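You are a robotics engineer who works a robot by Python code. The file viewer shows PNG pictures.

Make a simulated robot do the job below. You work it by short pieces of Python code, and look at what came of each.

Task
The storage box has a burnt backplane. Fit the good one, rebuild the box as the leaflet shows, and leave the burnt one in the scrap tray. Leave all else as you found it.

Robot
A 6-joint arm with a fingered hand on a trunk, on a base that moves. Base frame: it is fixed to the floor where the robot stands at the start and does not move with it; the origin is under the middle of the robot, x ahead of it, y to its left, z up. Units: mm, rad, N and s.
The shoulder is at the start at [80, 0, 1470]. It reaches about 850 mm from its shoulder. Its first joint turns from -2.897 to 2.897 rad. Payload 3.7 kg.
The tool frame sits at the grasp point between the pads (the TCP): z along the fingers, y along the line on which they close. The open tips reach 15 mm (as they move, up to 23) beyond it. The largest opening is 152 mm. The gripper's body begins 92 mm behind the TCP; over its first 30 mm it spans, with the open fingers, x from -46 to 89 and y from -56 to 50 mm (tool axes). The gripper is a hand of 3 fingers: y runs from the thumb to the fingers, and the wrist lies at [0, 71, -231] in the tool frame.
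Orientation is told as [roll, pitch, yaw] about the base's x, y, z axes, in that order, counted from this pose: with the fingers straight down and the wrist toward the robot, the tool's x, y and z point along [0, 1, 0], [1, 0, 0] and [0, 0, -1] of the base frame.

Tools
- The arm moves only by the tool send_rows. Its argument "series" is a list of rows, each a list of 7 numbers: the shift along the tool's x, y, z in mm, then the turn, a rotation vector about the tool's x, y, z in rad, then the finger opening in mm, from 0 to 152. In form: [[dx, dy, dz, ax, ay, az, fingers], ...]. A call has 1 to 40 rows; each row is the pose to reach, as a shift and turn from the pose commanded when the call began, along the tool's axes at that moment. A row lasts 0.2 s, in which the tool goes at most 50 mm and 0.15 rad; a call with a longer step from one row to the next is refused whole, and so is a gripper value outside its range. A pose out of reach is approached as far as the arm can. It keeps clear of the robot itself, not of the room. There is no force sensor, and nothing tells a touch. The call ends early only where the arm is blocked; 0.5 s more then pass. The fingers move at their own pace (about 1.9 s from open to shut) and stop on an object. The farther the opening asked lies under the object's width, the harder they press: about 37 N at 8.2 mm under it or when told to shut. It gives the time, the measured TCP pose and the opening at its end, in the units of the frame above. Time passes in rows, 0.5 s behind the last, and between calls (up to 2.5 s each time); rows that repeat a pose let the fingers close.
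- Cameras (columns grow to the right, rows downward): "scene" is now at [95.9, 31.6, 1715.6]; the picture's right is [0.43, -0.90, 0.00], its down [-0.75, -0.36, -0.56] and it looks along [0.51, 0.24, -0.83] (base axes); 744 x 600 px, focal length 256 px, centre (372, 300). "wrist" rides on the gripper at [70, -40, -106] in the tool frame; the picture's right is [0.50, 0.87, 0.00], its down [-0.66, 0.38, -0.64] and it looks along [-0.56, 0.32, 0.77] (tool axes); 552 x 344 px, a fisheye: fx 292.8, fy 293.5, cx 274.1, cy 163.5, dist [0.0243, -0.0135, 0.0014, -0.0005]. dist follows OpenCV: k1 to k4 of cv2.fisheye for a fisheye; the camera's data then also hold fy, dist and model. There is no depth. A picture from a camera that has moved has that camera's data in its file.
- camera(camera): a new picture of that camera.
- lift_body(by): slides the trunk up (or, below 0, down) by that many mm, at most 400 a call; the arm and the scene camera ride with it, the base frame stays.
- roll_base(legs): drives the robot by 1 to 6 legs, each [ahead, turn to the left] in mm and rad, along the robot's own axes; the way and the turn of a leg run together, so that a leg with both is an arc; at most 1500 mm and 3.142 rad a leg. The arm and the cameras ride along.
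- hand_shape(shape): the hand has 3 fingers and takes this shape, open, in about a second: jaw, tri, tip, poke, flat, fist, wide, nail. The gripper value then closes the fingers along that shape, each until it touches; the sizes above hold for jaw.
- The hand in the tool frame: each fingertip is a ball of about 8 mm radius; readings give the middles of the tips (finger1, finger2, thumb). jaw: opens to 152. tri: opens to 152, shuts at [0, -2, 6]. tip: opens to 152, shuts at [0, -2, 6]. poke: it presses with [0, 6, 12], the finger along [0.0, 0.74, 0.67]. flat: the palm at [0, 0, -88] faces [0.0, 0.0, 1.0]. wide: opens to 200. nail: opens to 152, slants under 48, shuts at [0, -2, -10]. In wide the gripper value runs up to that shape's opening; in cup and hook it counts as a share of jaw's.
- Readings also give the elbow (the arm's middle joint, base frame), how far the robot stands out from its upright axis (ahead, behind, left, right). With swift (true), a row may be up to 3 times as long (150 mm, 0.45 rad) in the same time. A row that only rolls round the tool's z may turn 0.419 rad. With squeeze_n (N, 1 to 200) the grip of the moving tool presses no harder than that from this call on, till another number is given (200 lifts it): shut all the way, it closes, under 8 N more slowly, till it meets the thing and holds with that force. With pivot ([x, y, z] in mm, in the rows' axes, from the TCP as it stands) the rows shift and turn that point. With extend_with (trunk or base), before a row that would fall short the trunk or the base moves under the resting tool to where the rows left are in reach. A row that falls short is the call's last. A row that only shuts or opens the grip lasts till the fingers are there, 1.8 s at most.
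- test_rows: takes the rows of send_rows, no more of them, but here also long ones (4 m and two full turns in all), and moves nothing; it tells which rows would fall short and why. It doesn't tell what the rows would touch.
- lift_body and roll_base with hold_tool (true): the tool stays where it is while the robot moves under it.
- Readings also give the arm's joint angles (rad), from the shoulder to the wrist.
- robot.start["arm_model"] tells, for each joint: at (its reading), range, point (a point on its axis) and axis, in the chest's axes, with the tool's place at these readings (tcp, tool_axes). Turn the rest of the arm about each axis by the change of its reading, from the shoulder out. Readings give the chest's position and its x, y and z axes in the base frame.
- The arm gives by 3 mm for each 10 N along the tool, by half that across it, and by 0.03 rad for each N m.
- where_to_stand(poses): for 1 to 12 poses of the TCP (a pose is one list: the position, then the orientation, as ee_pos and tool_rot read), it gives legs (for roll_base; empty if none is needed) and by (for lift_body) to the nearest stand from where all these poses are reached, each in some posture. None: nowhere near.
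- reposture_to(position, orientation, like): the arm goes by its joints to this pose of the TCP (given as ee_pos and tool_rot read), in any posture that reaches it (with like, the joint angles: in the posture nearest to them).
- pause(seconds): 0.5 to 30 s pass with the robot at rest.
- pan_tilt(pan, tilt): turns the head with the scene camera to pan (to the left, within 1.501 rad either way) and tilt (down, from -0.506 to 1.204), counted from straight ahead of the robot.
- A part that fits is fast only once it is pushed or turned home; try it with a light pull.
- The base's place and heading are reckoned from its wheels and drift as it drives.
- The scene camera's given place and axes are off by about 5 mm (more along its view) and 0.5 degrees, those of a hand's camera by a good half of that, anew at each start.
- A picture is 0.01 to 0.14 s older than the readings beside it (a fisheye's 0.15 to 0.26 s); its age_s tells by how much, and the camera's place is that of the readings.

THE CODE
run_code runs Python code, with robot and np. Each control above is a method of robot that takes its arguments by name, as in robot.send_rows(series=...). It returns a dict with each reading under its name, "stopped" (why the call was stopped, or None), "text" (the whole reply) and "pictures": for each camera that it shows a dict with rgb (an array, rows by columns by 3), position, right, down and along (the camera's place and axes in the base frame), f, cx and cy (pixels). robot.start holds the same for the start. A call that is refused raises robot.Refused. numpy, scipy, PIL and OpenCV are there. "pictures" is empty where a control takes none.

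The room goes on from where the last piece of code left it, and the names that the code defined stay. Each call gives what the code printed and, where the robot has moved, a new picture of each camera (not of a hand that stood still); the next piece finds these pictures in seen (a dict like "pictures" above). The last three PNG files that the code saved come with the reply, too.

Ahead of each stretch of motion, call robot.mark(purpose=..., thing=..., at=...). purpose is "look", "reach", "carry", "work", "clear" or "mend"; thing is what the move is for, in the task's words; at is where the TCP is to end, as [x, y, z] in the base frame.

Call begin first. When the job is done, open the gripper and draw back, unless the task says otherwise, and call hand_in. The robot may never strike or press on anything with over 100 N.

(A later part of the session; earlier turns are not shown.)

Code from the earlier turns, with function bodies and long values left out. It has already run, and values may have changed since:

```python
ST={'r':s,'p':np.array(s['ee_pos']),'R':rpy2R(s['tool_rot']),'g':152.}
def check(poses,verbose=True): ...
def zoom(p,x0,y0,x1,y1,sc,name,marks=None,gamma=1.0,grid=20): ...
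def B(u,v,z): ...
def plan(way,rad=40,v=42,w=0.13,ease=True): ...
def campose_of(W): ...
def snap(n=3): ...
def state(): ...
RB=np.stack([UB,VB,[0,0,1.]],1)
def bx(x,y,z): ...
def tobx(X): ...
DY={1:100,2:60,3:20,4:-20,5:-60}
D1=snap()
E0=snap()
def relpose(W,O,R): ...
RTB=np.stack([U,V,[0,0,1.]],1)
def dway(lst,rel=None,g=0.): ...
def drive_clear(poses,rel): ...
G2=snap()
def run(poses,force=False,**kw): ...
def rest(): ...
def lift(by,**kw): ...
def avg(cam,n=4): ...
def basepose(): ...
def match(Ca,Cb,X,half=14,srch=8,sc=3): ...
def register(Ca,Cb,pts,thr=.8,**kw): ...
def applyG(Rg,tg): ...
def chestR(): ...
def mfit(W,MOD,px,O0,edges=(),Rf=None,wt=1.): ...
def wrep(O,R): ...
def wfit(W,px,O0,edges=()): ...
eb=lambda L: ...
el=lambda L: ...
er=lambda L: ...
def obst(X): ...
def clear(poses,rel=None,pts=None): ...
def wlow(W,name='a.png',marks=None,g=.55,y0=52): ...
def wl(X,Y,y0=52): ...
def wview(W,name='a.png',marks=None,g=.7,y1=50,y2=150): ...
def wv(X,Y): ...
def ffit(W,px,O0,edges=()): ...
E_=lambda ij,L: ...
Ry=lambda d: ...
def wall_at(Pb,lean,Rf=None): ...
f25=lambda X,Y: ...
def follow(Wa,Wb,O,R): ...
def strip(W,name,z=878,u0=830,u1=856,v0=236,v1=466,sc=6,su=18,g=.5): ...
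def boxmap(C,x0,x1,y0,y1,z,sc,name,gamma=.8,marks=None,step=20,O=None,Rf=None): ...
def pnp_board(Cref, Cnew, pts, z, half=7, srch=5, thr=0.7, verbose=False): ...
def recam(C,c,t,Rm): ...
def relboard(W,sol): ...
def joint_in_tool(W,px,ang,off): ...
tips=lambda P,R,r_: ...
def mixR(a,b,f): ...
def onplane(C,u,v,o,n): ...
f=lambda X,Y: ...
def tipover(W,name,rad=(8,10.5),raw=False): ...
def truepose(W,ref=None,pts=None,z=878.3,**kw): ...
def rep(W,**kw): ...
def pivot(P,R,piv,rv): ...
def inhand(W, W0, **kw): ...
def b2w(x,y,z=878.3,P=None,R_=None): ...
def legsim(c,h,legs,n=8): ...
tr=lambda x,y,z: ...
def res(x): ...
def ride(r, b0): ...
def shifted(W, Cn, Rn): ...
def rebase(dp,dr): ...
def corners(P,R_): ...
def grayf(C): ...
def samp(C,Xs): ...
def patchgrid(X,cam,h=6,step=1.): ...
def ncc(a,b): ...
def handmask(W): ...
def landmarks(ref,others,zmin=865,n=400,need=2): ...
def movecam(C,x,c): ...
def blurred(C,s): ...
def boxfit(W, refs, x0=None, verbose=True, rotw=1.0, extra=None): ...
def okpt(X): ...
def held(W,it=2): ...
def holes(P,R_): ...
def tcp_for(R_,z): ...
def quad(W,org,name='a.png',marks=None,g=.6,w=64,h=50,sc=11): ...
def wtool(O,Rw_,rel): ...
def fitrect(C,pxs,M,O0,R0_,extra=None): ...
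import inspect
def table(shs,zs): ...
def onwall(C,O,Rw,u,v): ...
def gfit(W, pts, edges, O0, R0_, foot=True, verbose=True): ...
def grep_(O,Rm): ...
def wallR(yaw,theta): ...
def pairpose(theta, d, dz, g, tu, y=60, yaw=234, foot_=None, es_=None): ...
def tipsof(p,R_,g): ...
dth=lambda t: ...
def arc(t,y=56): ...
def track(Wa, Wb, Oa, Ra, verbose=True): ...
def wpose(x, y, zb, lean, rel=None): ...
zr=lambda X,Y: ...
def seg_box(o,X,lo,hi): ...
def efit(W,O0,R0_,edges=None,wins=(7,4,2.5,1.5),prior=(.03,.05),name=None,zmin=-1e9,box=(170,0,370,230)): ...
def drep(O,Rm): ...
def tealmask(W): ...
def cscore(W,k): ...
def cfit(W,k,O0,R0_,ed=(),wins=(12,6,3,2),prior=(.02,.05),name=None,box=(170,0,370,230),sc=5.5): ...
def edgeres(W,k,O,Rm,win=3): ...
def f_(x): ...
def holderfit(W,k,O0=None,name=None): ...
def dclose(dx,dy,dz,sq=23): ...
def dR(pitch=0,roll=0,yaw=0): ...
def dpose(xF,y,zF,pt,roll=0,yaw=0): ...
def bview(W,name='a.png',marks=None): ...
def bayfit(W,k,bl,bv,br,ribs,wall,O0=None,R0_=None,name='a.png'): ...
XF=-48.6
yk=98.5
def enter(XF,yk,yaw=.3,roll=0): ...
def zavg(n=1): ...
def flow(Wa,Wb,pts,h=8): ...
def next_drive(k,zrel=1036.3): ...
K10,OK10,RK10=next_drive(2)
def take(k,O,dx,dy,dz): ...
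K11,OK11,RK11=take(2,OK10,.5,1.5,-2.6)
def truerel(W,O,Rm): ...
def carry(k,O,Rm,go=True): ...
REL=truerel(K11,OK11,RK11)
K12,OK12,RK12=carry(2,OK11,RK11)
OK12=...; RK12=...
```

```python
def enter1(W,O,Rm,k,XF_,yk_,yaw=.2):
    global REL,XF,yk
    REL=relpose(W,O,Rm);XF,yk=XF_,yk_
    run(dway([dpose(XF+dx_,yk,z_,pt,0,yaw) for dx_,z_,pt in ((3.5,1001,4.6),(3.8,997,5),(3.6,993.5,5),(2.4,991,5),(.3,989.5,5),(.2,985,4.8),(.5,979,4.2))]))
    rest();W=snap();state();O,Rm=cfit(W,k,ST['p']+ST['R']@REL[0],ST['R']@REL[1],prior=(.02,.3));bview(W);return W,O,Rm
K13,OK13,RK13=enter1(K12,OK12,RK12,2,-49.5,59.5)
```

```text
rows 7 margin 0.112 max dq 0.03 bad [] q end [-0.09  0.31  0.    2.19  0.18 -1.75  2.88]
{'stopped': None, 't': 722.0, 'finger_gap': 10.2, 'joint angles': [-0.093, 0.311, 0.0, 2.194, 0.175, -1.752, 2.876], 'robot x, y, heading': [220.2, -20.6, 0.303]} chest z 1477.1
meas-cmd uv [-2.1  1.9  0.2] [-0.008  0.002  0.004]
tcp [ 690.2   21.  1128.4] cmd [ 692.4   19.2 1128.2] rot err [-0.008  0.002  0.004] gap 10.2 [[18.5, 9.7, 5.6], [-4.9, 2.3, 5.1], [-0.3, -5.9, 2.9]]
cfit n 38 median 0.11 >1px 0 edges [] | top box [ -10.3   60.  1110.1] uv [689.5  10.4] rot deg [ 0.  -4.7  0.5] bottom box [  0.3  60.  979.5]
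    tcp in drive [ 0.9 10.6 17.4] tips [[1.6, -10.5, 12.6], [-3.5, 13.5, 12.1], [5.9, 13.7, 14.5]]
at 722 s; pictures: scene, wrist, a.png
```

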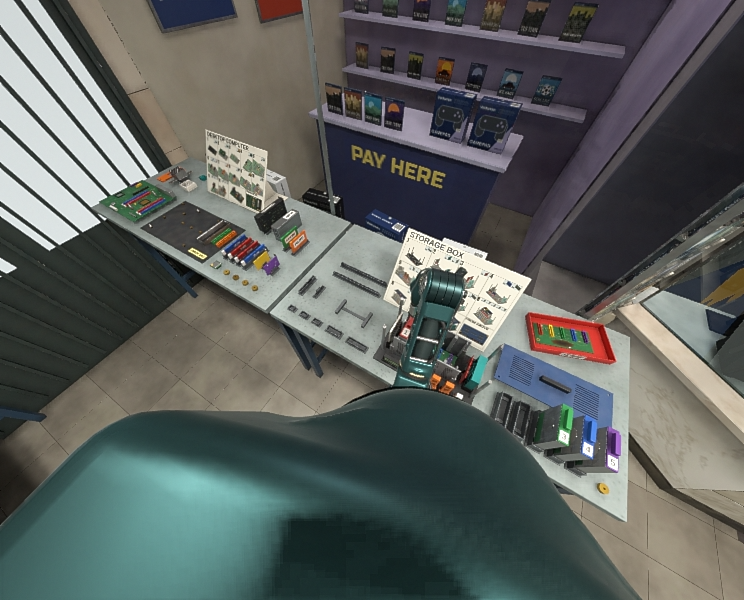

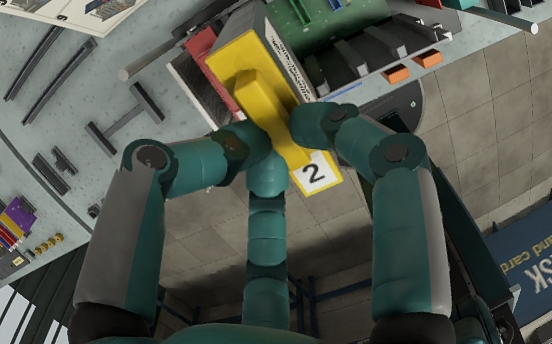

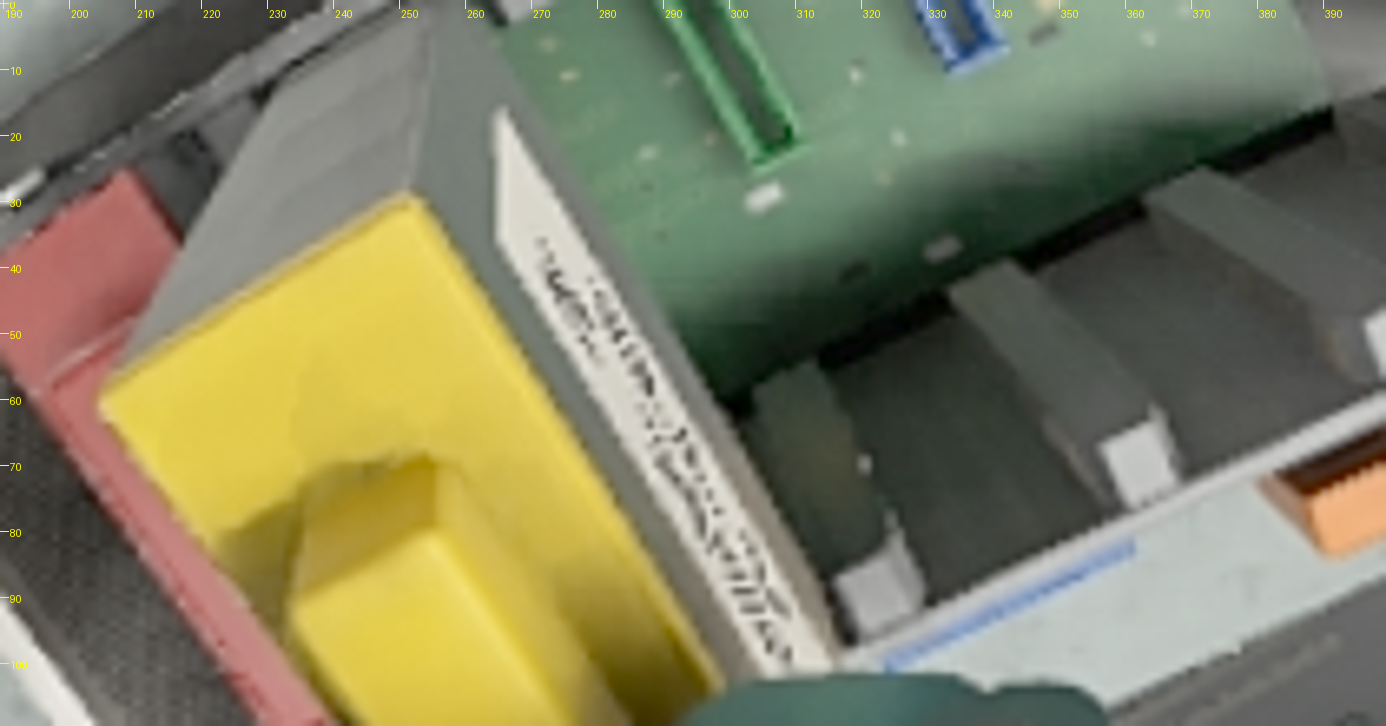

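```python
def enter2(k,ox=0,oy=0,yaw=.2,zend=882):
    run(dway([dpose(XF+ox+dx_,yk+oy,z_,pt,0,yaw) for dx_,z_,pt in ((.6,975,3.8),(.8,968,3.1),(1.1,959,2.2),(1.3,949,1.2),(1.5,939,.4),(1.5,928,0),(1.5,917,0),(1.5,907,0),(1.5,900,0),(1.5,896,0))]))
    ps=dway([dpose(XF+ox+1.5,yk+oy,z_,0,0,yaw) for z_ in (893,890,887,884.5,zend)])
    robot.mark(purpose="work",thing=f"drive {k}",at=ps[-1][0].tolist());run(ps)
    rest();W=snap();state();O,Rm=cfit(W,k,bx(2,DY[k]-.5,1018.5),RB,name='a.png',prior=(.02,.6),box=(150,0,400,220),sc=5.5);return W,O,Rm
K14,OK14,RK14=enter2(2,1.5,-.3)
```

```text
rows 10 margin 0.127 max dq 0.04 bad [] q end [-0.07  0.24  0.    1.92  0.2  -1.49  2.83]
{'stopped': None, 't': 724.9, 'finger_gap': 10.2, 'joint angles': [-0.073, 0.236, 0.0, 1.929, 0.192, -1.489, 2.822], 'robot x, y, heading': [220.2, -20.6, 0.303]} chest z 1477.1
meas-cmd uv [-2.3 -1.1 -1.1] [-0.009  0.001  0.005]
rows 5 margin 0.179 max dq 0.01 bad [] q end [-0.07  0.22  0.    1.89  0.2  -1.44  2.81]
{'stopped': None, 't': 726.2, 'finger_gap': 10.5, 'joint angles': [-0.077, 0.229, 0.0, 1.911, 0.19, -1.456, 2.817], 'robot x, y, heading': [220.2, -20.6, 0.303]} chest z 1476.7
meas-cmd uv [-1.5  2.5  8.1] [-0.009 -0.01   0.005]
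tcp [ 704.2   21.4 1035.9] cmd [ 705.7   18.9 1027.8] rot err [-0.009 -0.01   0.005] gap 10.5 [[18.5, 9.7, 5.6], [-4.9, 2.3, 5.1], [-0.3, -5.9, 2.9]]
cfit n 38 median 0.1 >1px 0 edges [] | top box [   3.4   58.8 1021.5] uv [703.2   9.2] rot deg [ 0.1 -0.6  0.3] bottom box [  4.8  59.1 890.5]
    tcp in drive [ 0.5 11.  14.9] tips [[1.3, -10.1, 10.3], [-3.8, 13.9, 9.6], [5.6, 14.0, 12.0]]
at 727 s; pictures: scene, wrist, a.png
```

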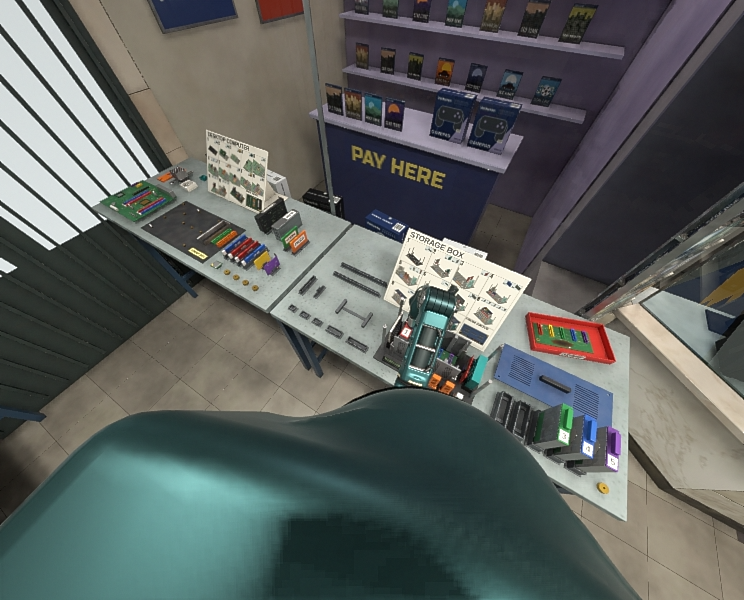

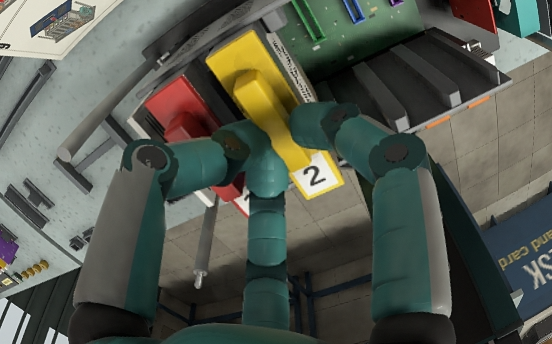

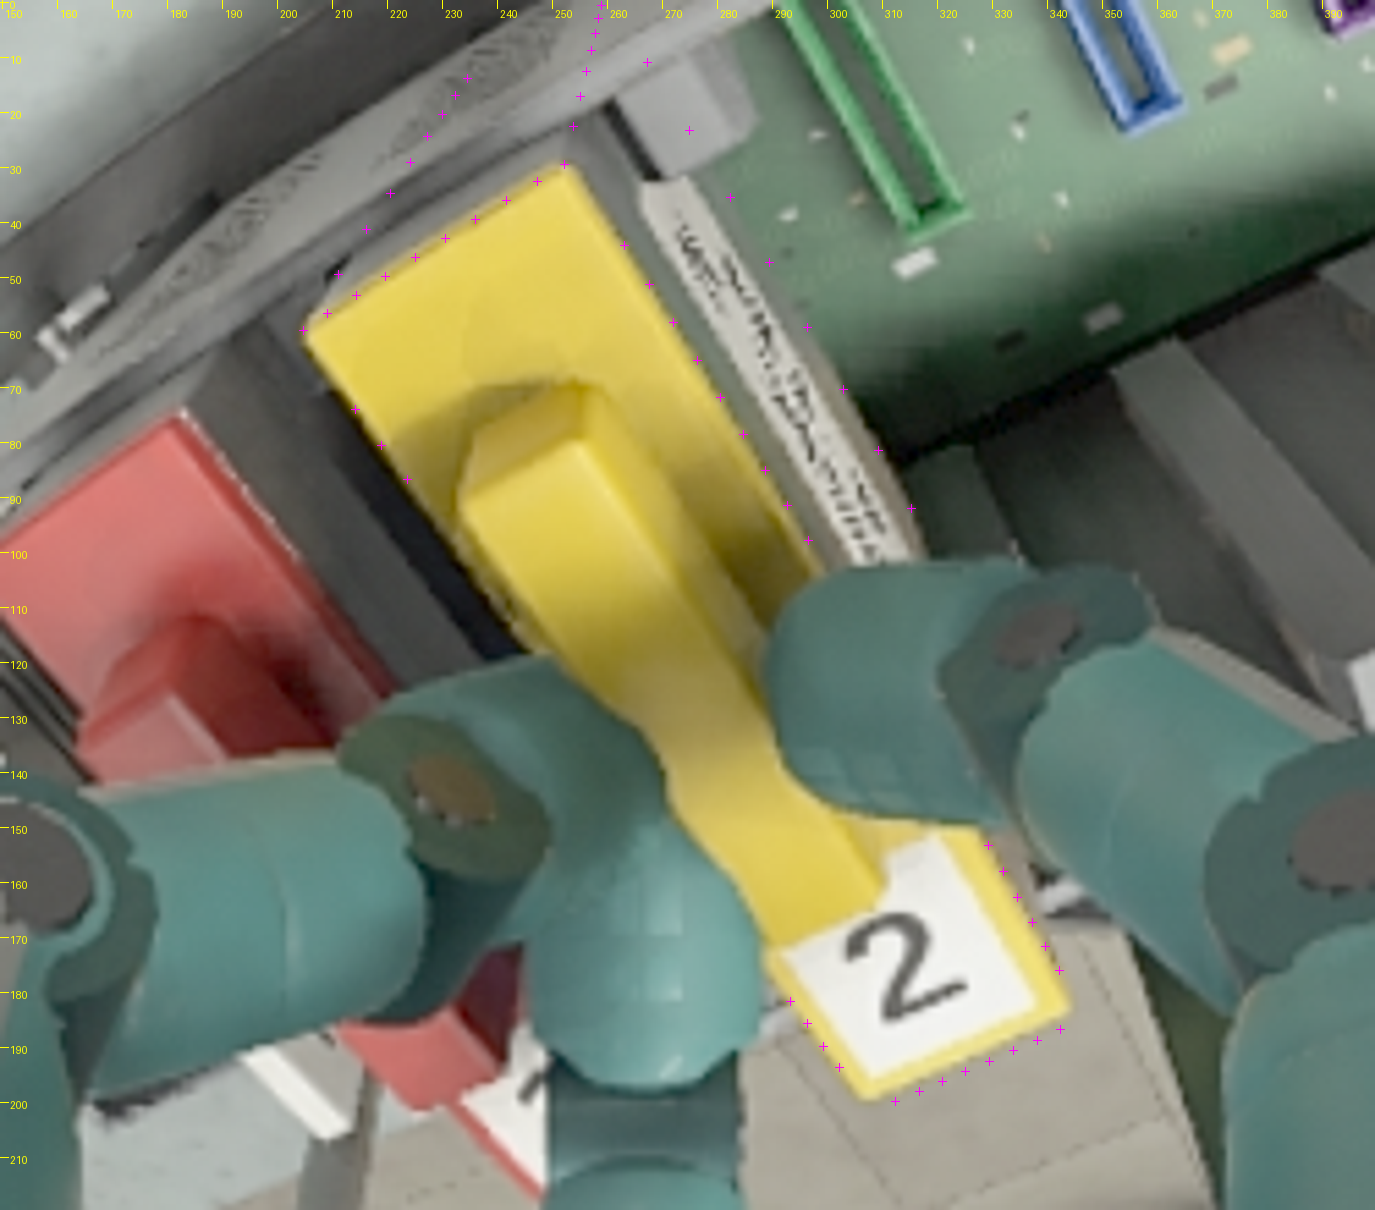

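```python
cfit(G2,2,bx(.5,60,1018.5),RB,prior=(.02,.6));cfit(E0,3,bx(.5,20,1018.5),RB,prior=(.02,.6));cfit(D1,5,bx(.5,-60,1018.5),RB,prior=(.02,.6))
zoom(G2,150,0,400,220,5.5,'a.png',gamma=.6,grid=10)
```

```text
cfit n 41 median 0.12 >1px 1 edges [] | top box [   0.9   58.5 1022. ] uv [700.8   8.8] rot deg [ 0.1 -0.7 -0.2] bottom box [  2.6  58.8 891. ]
    tcp in drive [ 0.3  6.5 14.1] tips [[-0.1, -20.0, 7.5], [-22.8, 20.4, 8.4], [23.5, 19.6, 8.1]]
cfit n 40 median 0.12 >1px 2 edges [] | top box [  -0.1   19.7 1019.3] uv [699.5 -29.9] rot deg [-0.1 -0.1 -0.1] bottom box [  0.1  19.5 888.3]
    tcp in drive [-0.1  5.9 15.9] tips [[-0.4, -20.8, 10.6], [-22.7, 20.1, 9.9], [23.6, 19.3, 9.8]]
cfit n 36 median 0.16 >1px 0 edges [] | top box [   2.   -61.3 1020.1] uv [ 701.3 -110.9] rot deg [-1.5  0.2  0.1] bottom box [  1.5 -64.8 889.1]
    tcp in drive [ 3.4  5.2 14.4] tips [[3.3, -21.4, 6.9], [-18.9, 18.8, 8.8], [26.6, 18.7, 7.9]]
at 727 s; pictures: a.png
```

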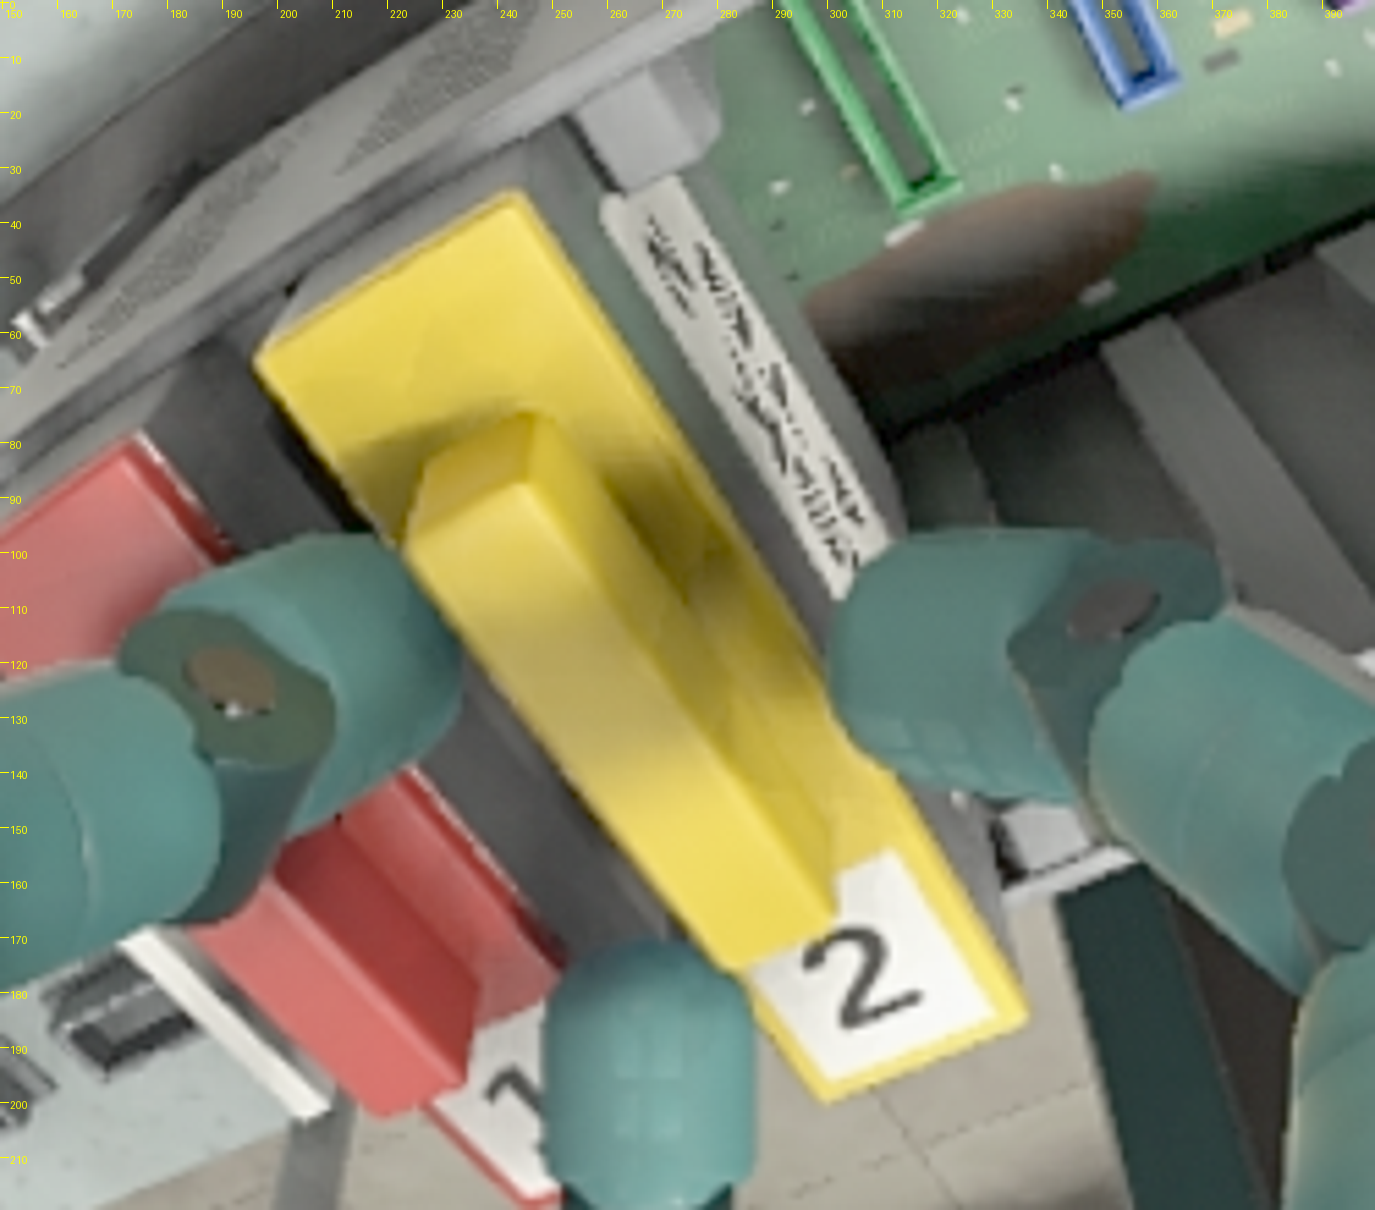

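```python
NDS=inspect.getsource(next_drive).replace("B(-1.5,-3.5,.5)","B(-1.5,-5,.5)").replace("B(-2,-4,52)","B(-2,-6,52)").replace("HC[k][1]+2.5,1022)","HC[k][1]+3.5,1020.5)").replace("(1032,1025,1022)","(1031,1023.5,1020.5)").replace(";print([uv(q[0]).tolist() for q in fl])","");exec(NDS)
K15,OK15,RK15=next_drive(3,1035.8)
```

```text
{'hand post': 34.7}
rows 4 margin 0.171 max dq 0.12 bad [] q end [-0.02  0.3   0.    1.99  0.25 -1.63  2.83]
{'stopped': None, 't': 728.0, 'finger_gap': 37.4, 'joint angles': [-0.031, 0.291, 0.0, 2.007, 0.241, -1.637, 2.836], 'robot x, y, heading': [220.1, -20.6, 0.303]} chest z 1477.4
meas-cmd uv [-2.5  0.8  0.4] [-0.007  0.001 -0.004]
rows 14 margin 0.142 max dq 0.16 bad [] q end [ 0.99  0.63  0.    1.18  0.69 -1.67  1.83]
{'stopped': None, 't': 731.3, 'finger_gap': 36.2, 'joint angles': [0.991, 0.618, 0.0, 1.22, 0.689, -1.684, 1.845], 'robot x, y, heading': [220.2, -20.6, 0.303]} chest z 1477.4
meas-cmd uv [-2.5  0.8  4.4] [-0.011 -0.     0.003]
tcp [ 653. -414. 1025.] cmd [ 655.6 -414.8 1020.5] rot err [-0.011 -0.     0.003] gap 36.2 [[22.9, 12.2, 5.8], [-23.4, 13.0, 6.3], [-0.8, -25.4, 5.7]]
cfit n 36 median 0.1 >1px 0 edges [] | top box [ -46.5 -371.1 1003.2] uv [ 651.4 -420.5] rot deg [-0.   0.   0.5] bottom box [ -46.6 -371.1  872.2]
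    tcp in drive [ 0.4  6.7 20.1] tips [[1.3, -19.3, 14.5], [-22.5, 20.4, 13.6], [22.0, 20.0, 14.2]]
at 732 s; pictures: scene, wrist, a.png
```

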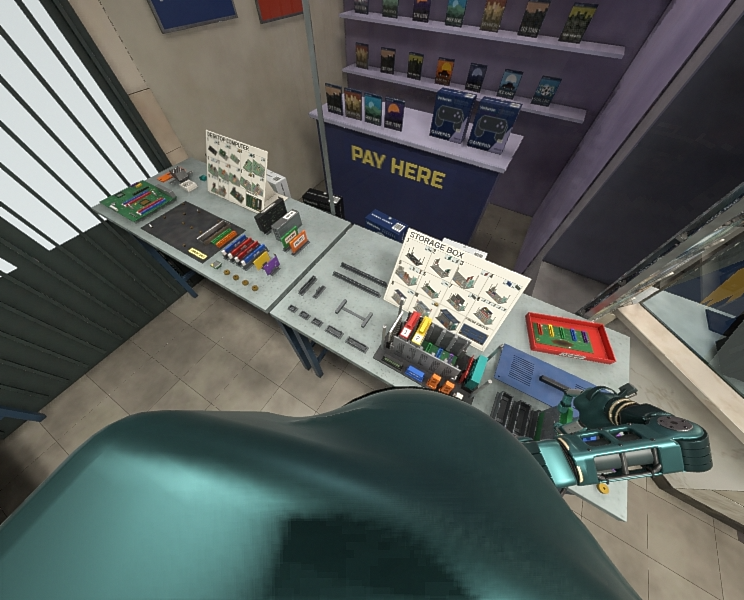

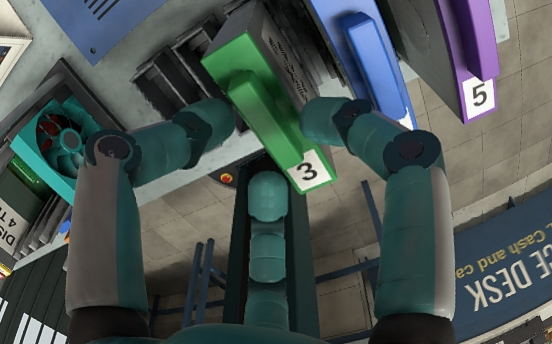

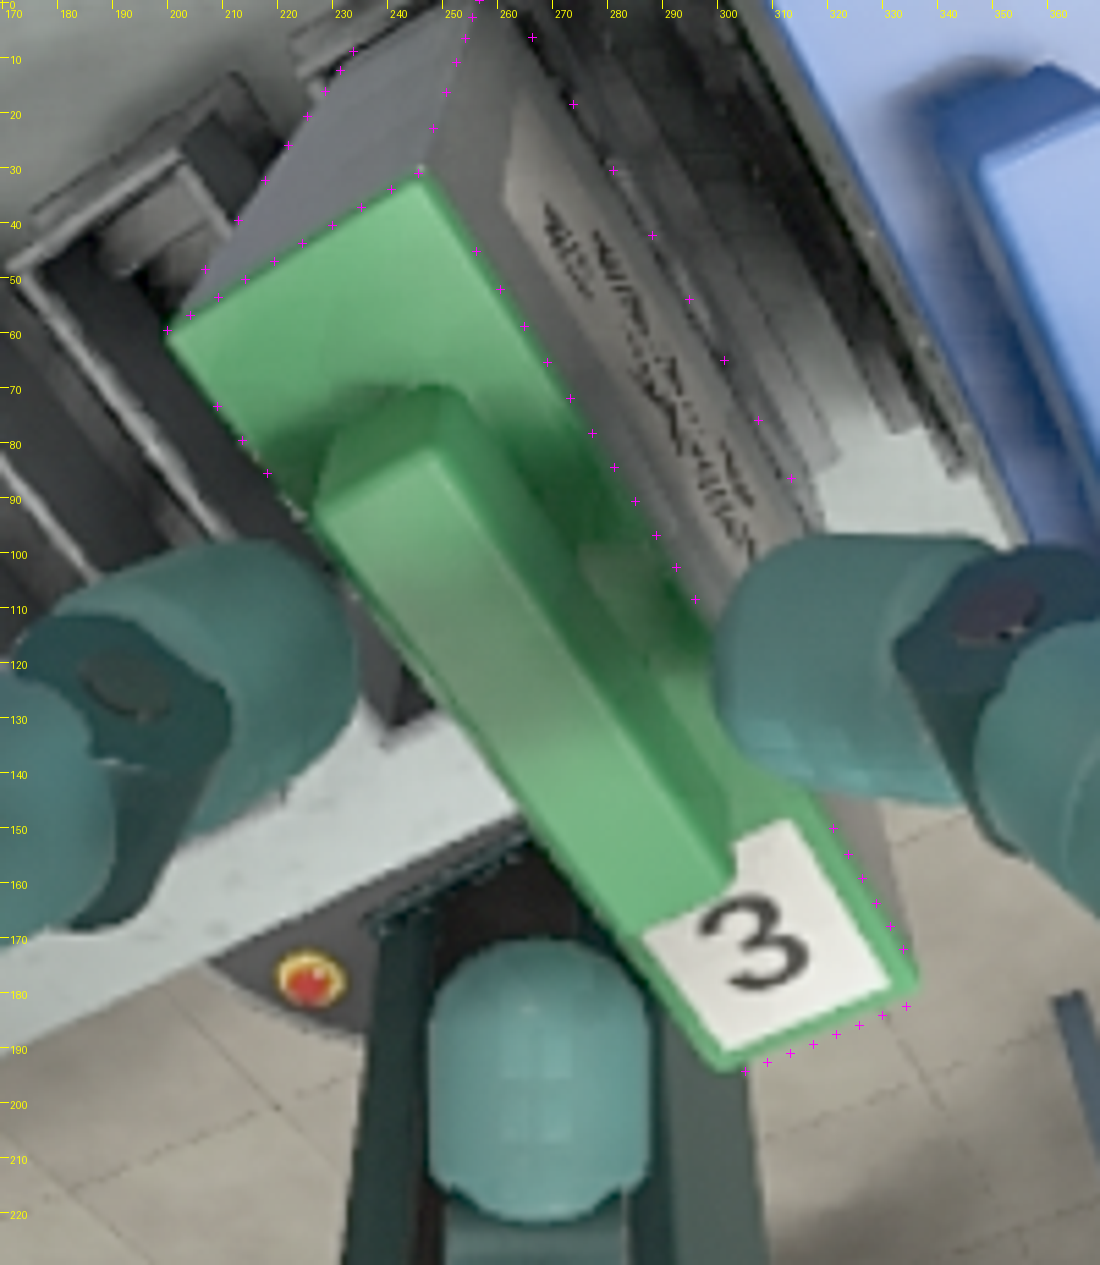

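```python
K16,OK16,RK16=take(3,OK15,.3,-1.2,-2.4)
```

```text
rows 3 margin 0.349 max dq 0.04 bad [] q end [ 0.98  0.6   0.    1.22  0.68 -1.66  1.84]
{'stopped': None, 't': 732.8, 'finger_gap': 8.8, 'joint angles': [0.979, 0.604, 0.0, 1.244, 0.672, -1.677, 1.848], 'robot x, y, heading': [220.2, -20.6, 0.303]} chest z 1477.7
meas-cmd uv [-0.8  1.3  5.2] [-0.008  0.005  0.005]
rows 6 margin 0.316 max dq 0.02 bad [] q end [ 0.98  0.61  0.    1.26  0.68 -1.69  1.87]
{'stopped': None, 't': 735.1, 'finger_gap': 7.6, 'joint angles': [0.979, 0.602, 0.0, 1.297, 0.674, -1.71, 1.878], 'robot x, y, heading': [220.2, -20.6, 0.303]} chest z 1477.6
meas-cmd uv [-2.4  0.7  3.8] [-0.009  0.003  0.003]
tcp [ 653.6 -409.9 1034.8] cmd [ 655.9 -410.7 1031.1] rot err [-0.009  0.001  0.003] gap 7.6 [[17.1, 9.6, 6.5], [-6.6, 3.0, 4.0], [-0.3, -5.8, 4.8]]
cfit n 36 median 0.09 >1px 0 edges [] | top box [ -46.2 -370.5 1018.1] uv [ 651.7 -419.9] rot deg [-0.2 -0.4  0.2] bottom box [ -45.3 -371.   887.1]
    tcp in drive [ 1.6 10.  17.4] tips [[1.9, -9.8, 11.5], [-4.3, 14.1, 13.4], [6.4, 13.1, 12.5]]
at 736 s; pictures: scene, wrist, a.png
```

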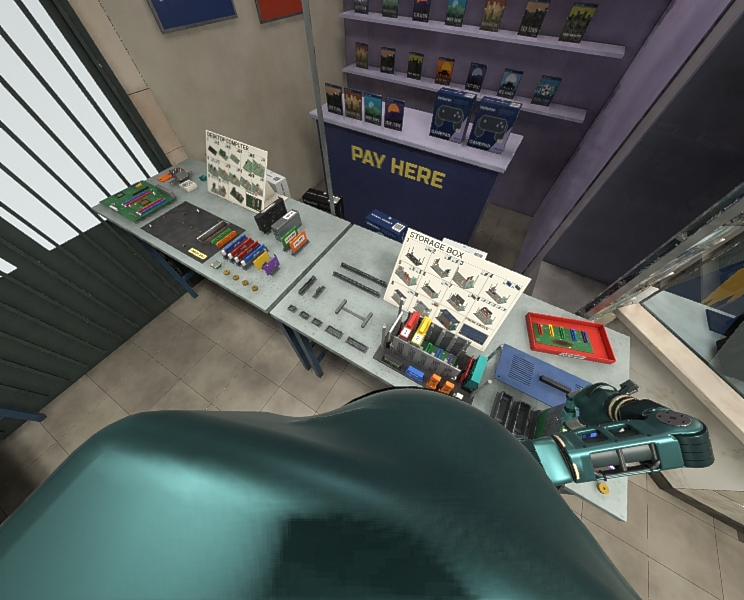

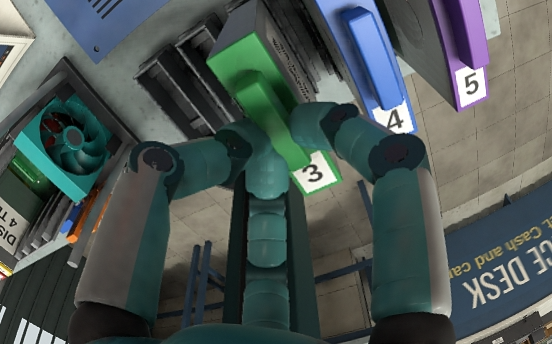

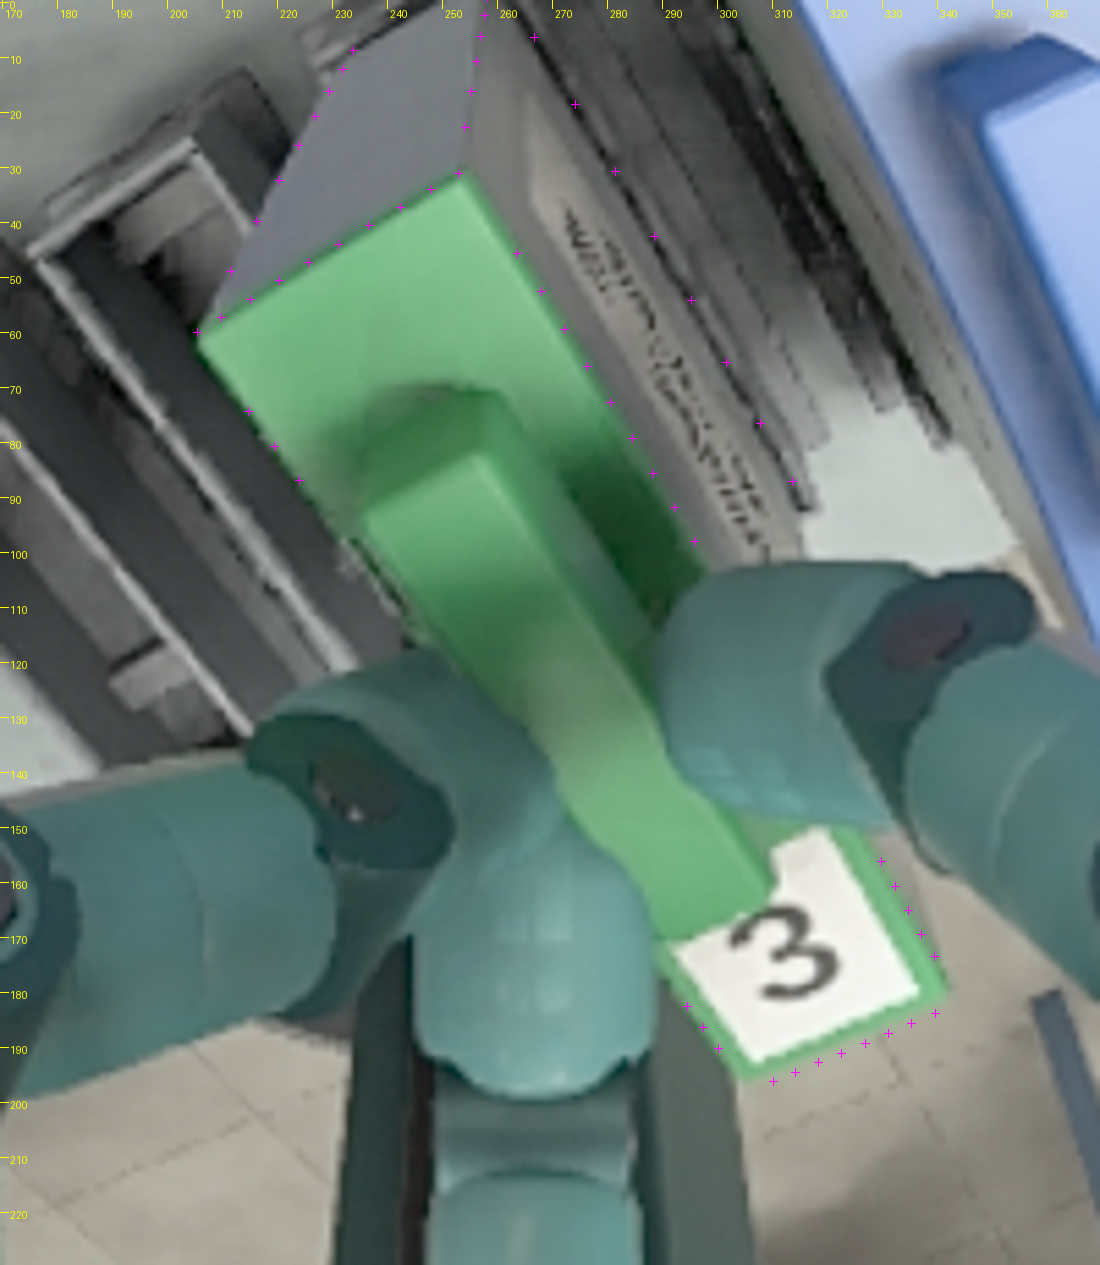

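```python
REL=truerel(K16,OK16,RK16)
CAS=inspect.getsource(carry).replace("bx(48,-232,1207)","bx(56,-232,1206)").replace("bx(48,-125,1205)","bx(56,-125,1204)").replace("bx(-15,y0+(15 if k>1 else 0),1140),dR(3)","bx(-5,y0+20+8*k,1135),dR(3)");exec(CAS)
K17,OK17,RK17=carry(3,OK16,RK16)
```

```text
clear of posts 17.0 last rows [[39.2, -75.3, 1191.0], [29.8, -47.5, 1183.7], [20.3, -19.7, 1176.4], [9.2, 5.0, 1163.9], [-0.9, 15.2, 1146.6], [-5.7, 19.0, 1137.9]]
rows 20 margin 0.035 max dq 0.08 bad [] q end [ 0.05  0.39  0.    2.22  0.3  -1.87  2.84]
{'stopped': None, 't': 740.0, 'finger_gap': 7.6, 'joint angles': [0.044, 0.391, 0.0, 2.22, 0.288, -1.89, 2.84], 'robot x, y, heading': [220.2, -20.6, 0.303]} chest z 1477.5
meas-cmd uv [-2.4  1.7  0.7] [-0.008  0.005 -0.   ]
tcp [ 693.2  -20.4 1156.3] cmd [ 695.6  -22.1 1155.5] rot err [-0.008  0.005 -0.   ] gap 7.6 [[17.1, 9.6, 6.5], [-6.6, 3.0, 4.0], [-0.3, -5.8, 4.8]]
cfit n 37 median 0.15 >1px 2 edges [] | top box [  -8.3   19.8 1139.3] uv [691.4 -29.8] rot deg [-0.2 -3.8  0.4] bottom box [   0.5   19.4 1008.6]
    tcp in drive [ 1.9  9.9 17.9] tips [[2.0, -9.9, 11.9], [-4.0, 14.0, 13.8], [6.8, 12.9, 13.1]]
at 740 s; pictures: scene, wrist, a.png
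```

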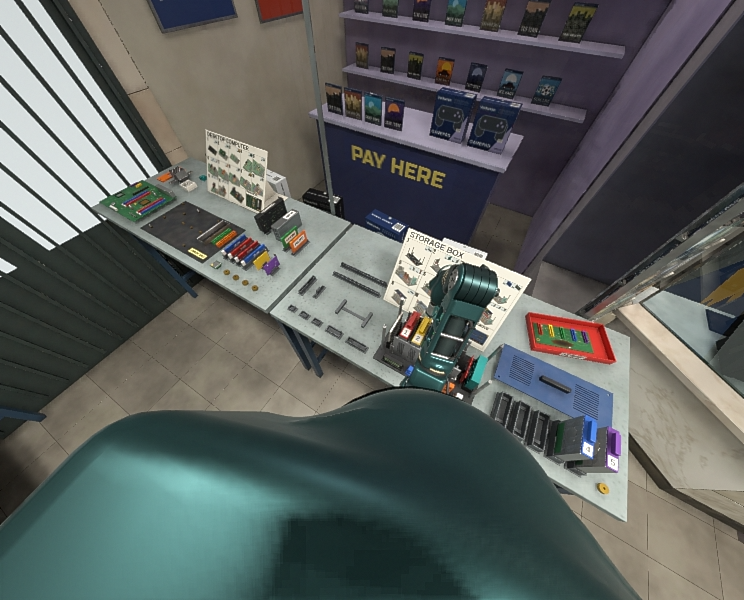

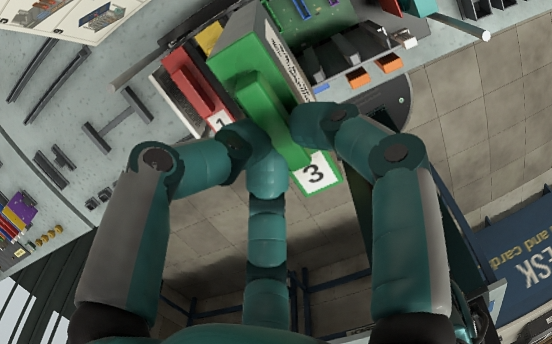

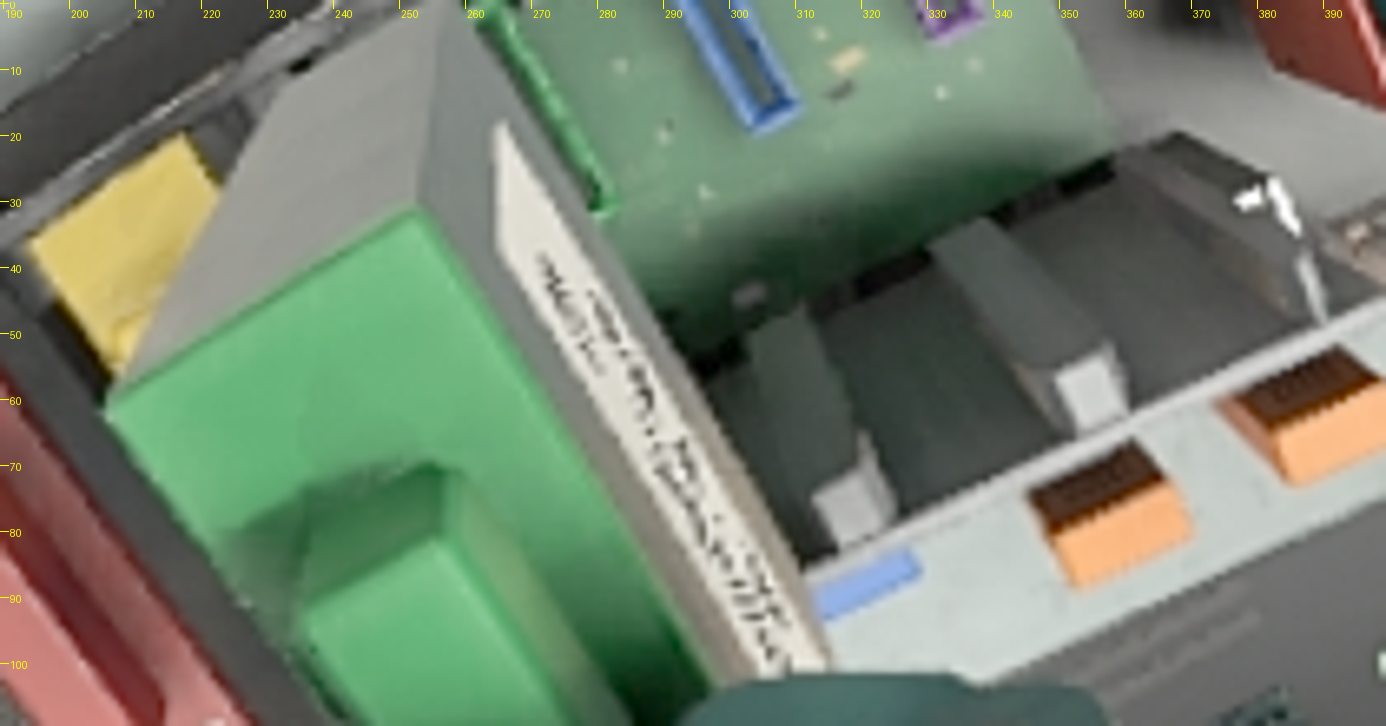

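```python
OK17,RK17=bayfit(K17,3,[(268,120),(210,215),(150,320)],[(422,160),(432,70)],[(490,60),(565,180),(660,322),(715,420),(800,565)],[(851,513),(1090,396)],[(950,499),(1250,361)],name=None)
```

```text
cfit n 37 median 0.15 >1px 2 edges [ 0.2 -0.1 -0.2  0.4 -0.3  0.3  0.4 -0.6 -0.1 -0.2] | top box [  -8.2   19.8 1139.3] uv [691.4 -29.8] rot deg [ 1.2 -3.7  0.7] bottom box [   0.3   22.5 1008.6]
    tcp in drive [ 1.8 10.4 17.7] tips [[1.9, -9.5, 12.1], [-4.0, 14.4, 13.5], [6.8, 13.2, 12.8]]
ribs [[-44.6, 0.0, 994.0], [-44.6, -39.7, 994.0]] wall [[-49.2, -14.1, 995.0], [-49.9, -63.9, 995.0]]
F [ -50.    21.9 1005.3] rear [  50.6   23.  1011.9]
at 740 s; pictures: none, as the robot has not moved
```

```python
K18,OK18,RK18=enter1(K17,OK17,RK17,3,-49.6,20.4)
```

```text
rows 7 margin 0.158 max dq 0.04 bad [] q end [ 0.03  0.32  0.    2.19  0.26 -1.78  2.81]
{'stopped': None, 't': 742.2, 'finger_gap': 7.6, 'joint angles': [0.024, 0.323, 0.0, 2.192, 0.248, -1.791, 2.81], 'robot x, y, heading': [220.2, -20.6, 0.303]} chest z 1477.5
meas-cmd uv [-2.2  1.5  0.7] [-0.009  0.005  0.002]
tcp [ 693.   -19.4 1130.6] cmd [ 695.3  -21.  1129.4] rot err [-0.008  0.003  0.002] gap 7.6 [[17.1, 9.6, 6.5], [-6.6, 3.0, 4.0], [-0.3, -5.8, 4.8]]
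cfit n 37 median 0.16 >1px 0 edges [] | top box [  -6.5   20.8 1111.8] uv [693.2 -28.8] rot deg [-1.  -3.   0.1] bottom box [  0.4  18.5 981. ]
    tcp in drive [ 1.9  9.7 19.7] tips [[2.1, -10.1, 13.8], [-3.8, 13.9, 15.4], [6.9, 12.7, 15.0]]
at 743 s; pictures: scene, wrist, a.png
```

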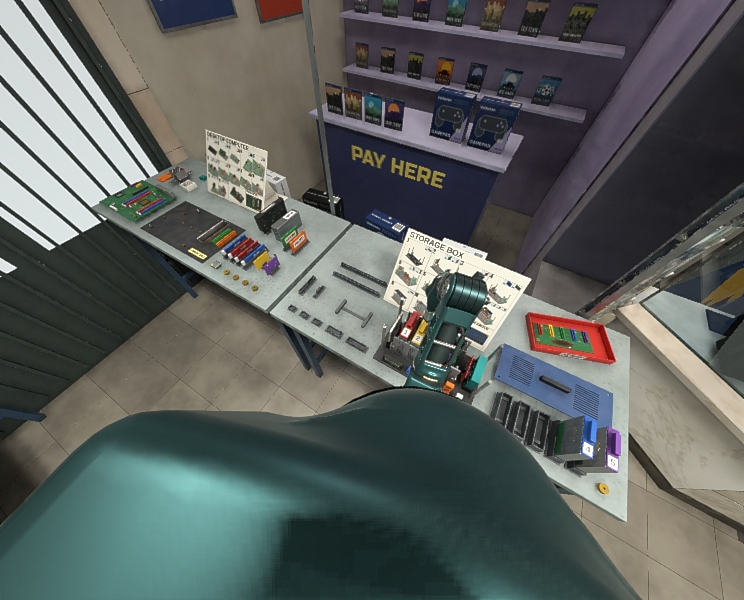

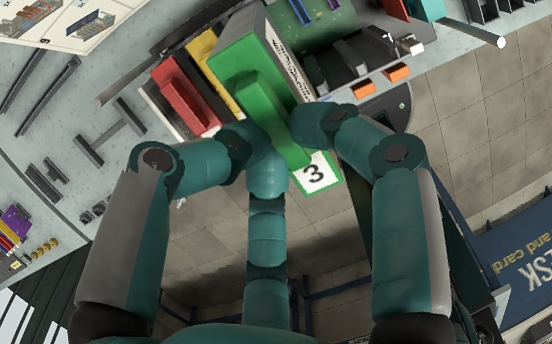

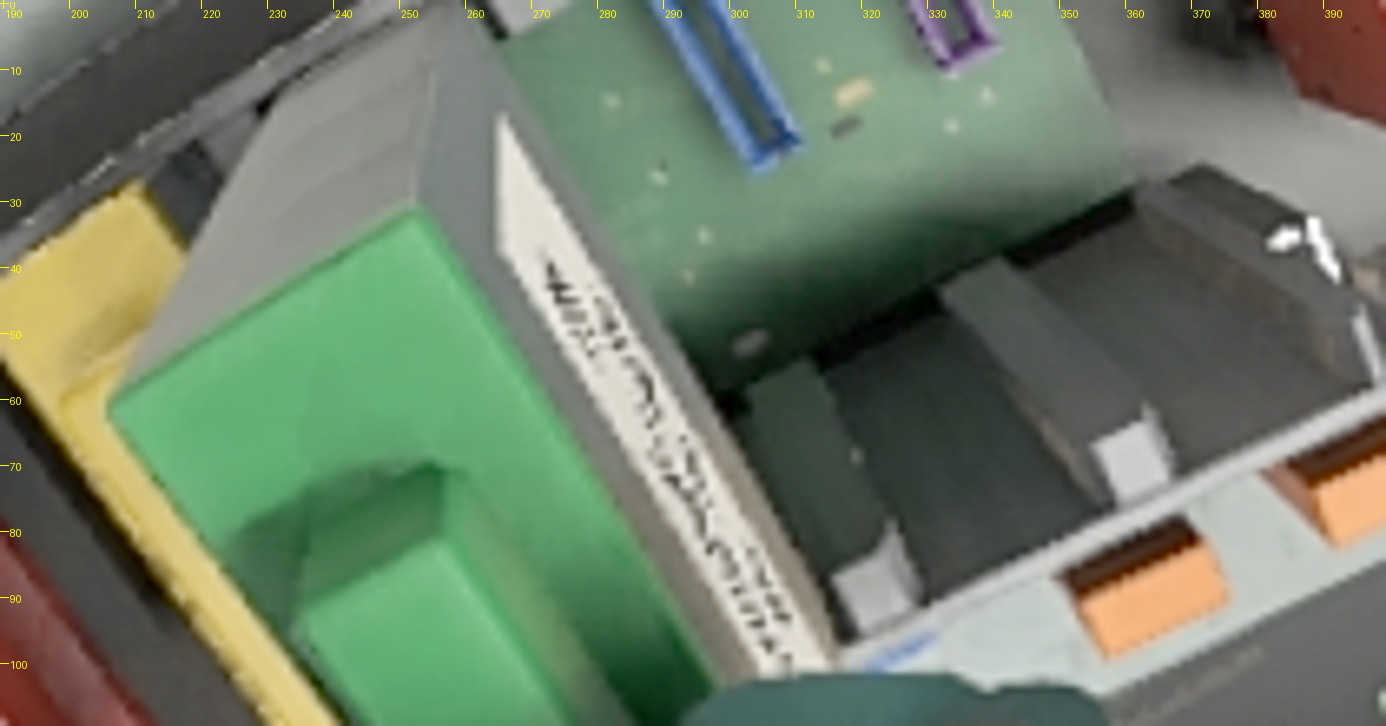

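```python
K19,OK19,RK19=enter2(3,0.5,0,zend=882.5)
```

```text
rows 10 margin 0.198 max dq 0.04 bad [] q end [ 0.04  0.25  0.    1.92  0.26 -1.52  2.74]
{'stopped': None, 't': 745.0, 'finger_gap': 7.6, 'joint angles': [0.026, 0.243, 0.0, 1.932, 0.244, -1.529, 2.744], 'robot x, y, heading': [220.2, -20.6, 0.303]} chest z 1477.5
meas-cmd uv [-2.2  0.9  0. ] [-0.011  0.002  0.   ]
rows 5 margin 0.266 max dq 0.02 bad [] q end [ 0.04  0.23  0.    1.89  0.26 -1.47  2.73]
{'stopped': None, 't': 746.4, 'finger_gap': 7.9, 'joint angles': [0.026, 0.23, 0.0, 1.915, 0.243, -1.494, 2.733], 'robot x, y, heading': [220.2, -20.6, 0.303]} chest z 1477.6
meas-cmd uv [-2.6  1.5  7.1] [-0.009 -0.008  0.   ]
tcp [ 705.2  -19.5 1036.4] cmd [ 707.7  -21.  1029.3] rot err [-0.01  -0.006  0.   ] gap 7.9 [[17.1, 9.6, 6.5], [-5.0, 2.5, 4.4], [-0.3, -5.8, 4.8]]
cfit n 37 median 0.14 >1px 0 edges [] | top box [   3.7   20.  1020.4] uv [703.3 -29.7] rot deg [-0.1  0.1  0. ] bottom box [  3.5  19.8 889.4]
    tcp in drive [ 1.7 10.4 16.8] tips [[1.9, -9.5, 11.3], [-2.8, 13.3, 12.1], [6.7, 13.3, 11.9]]
at 747 s; pictures: scene, wrist, a.png
```

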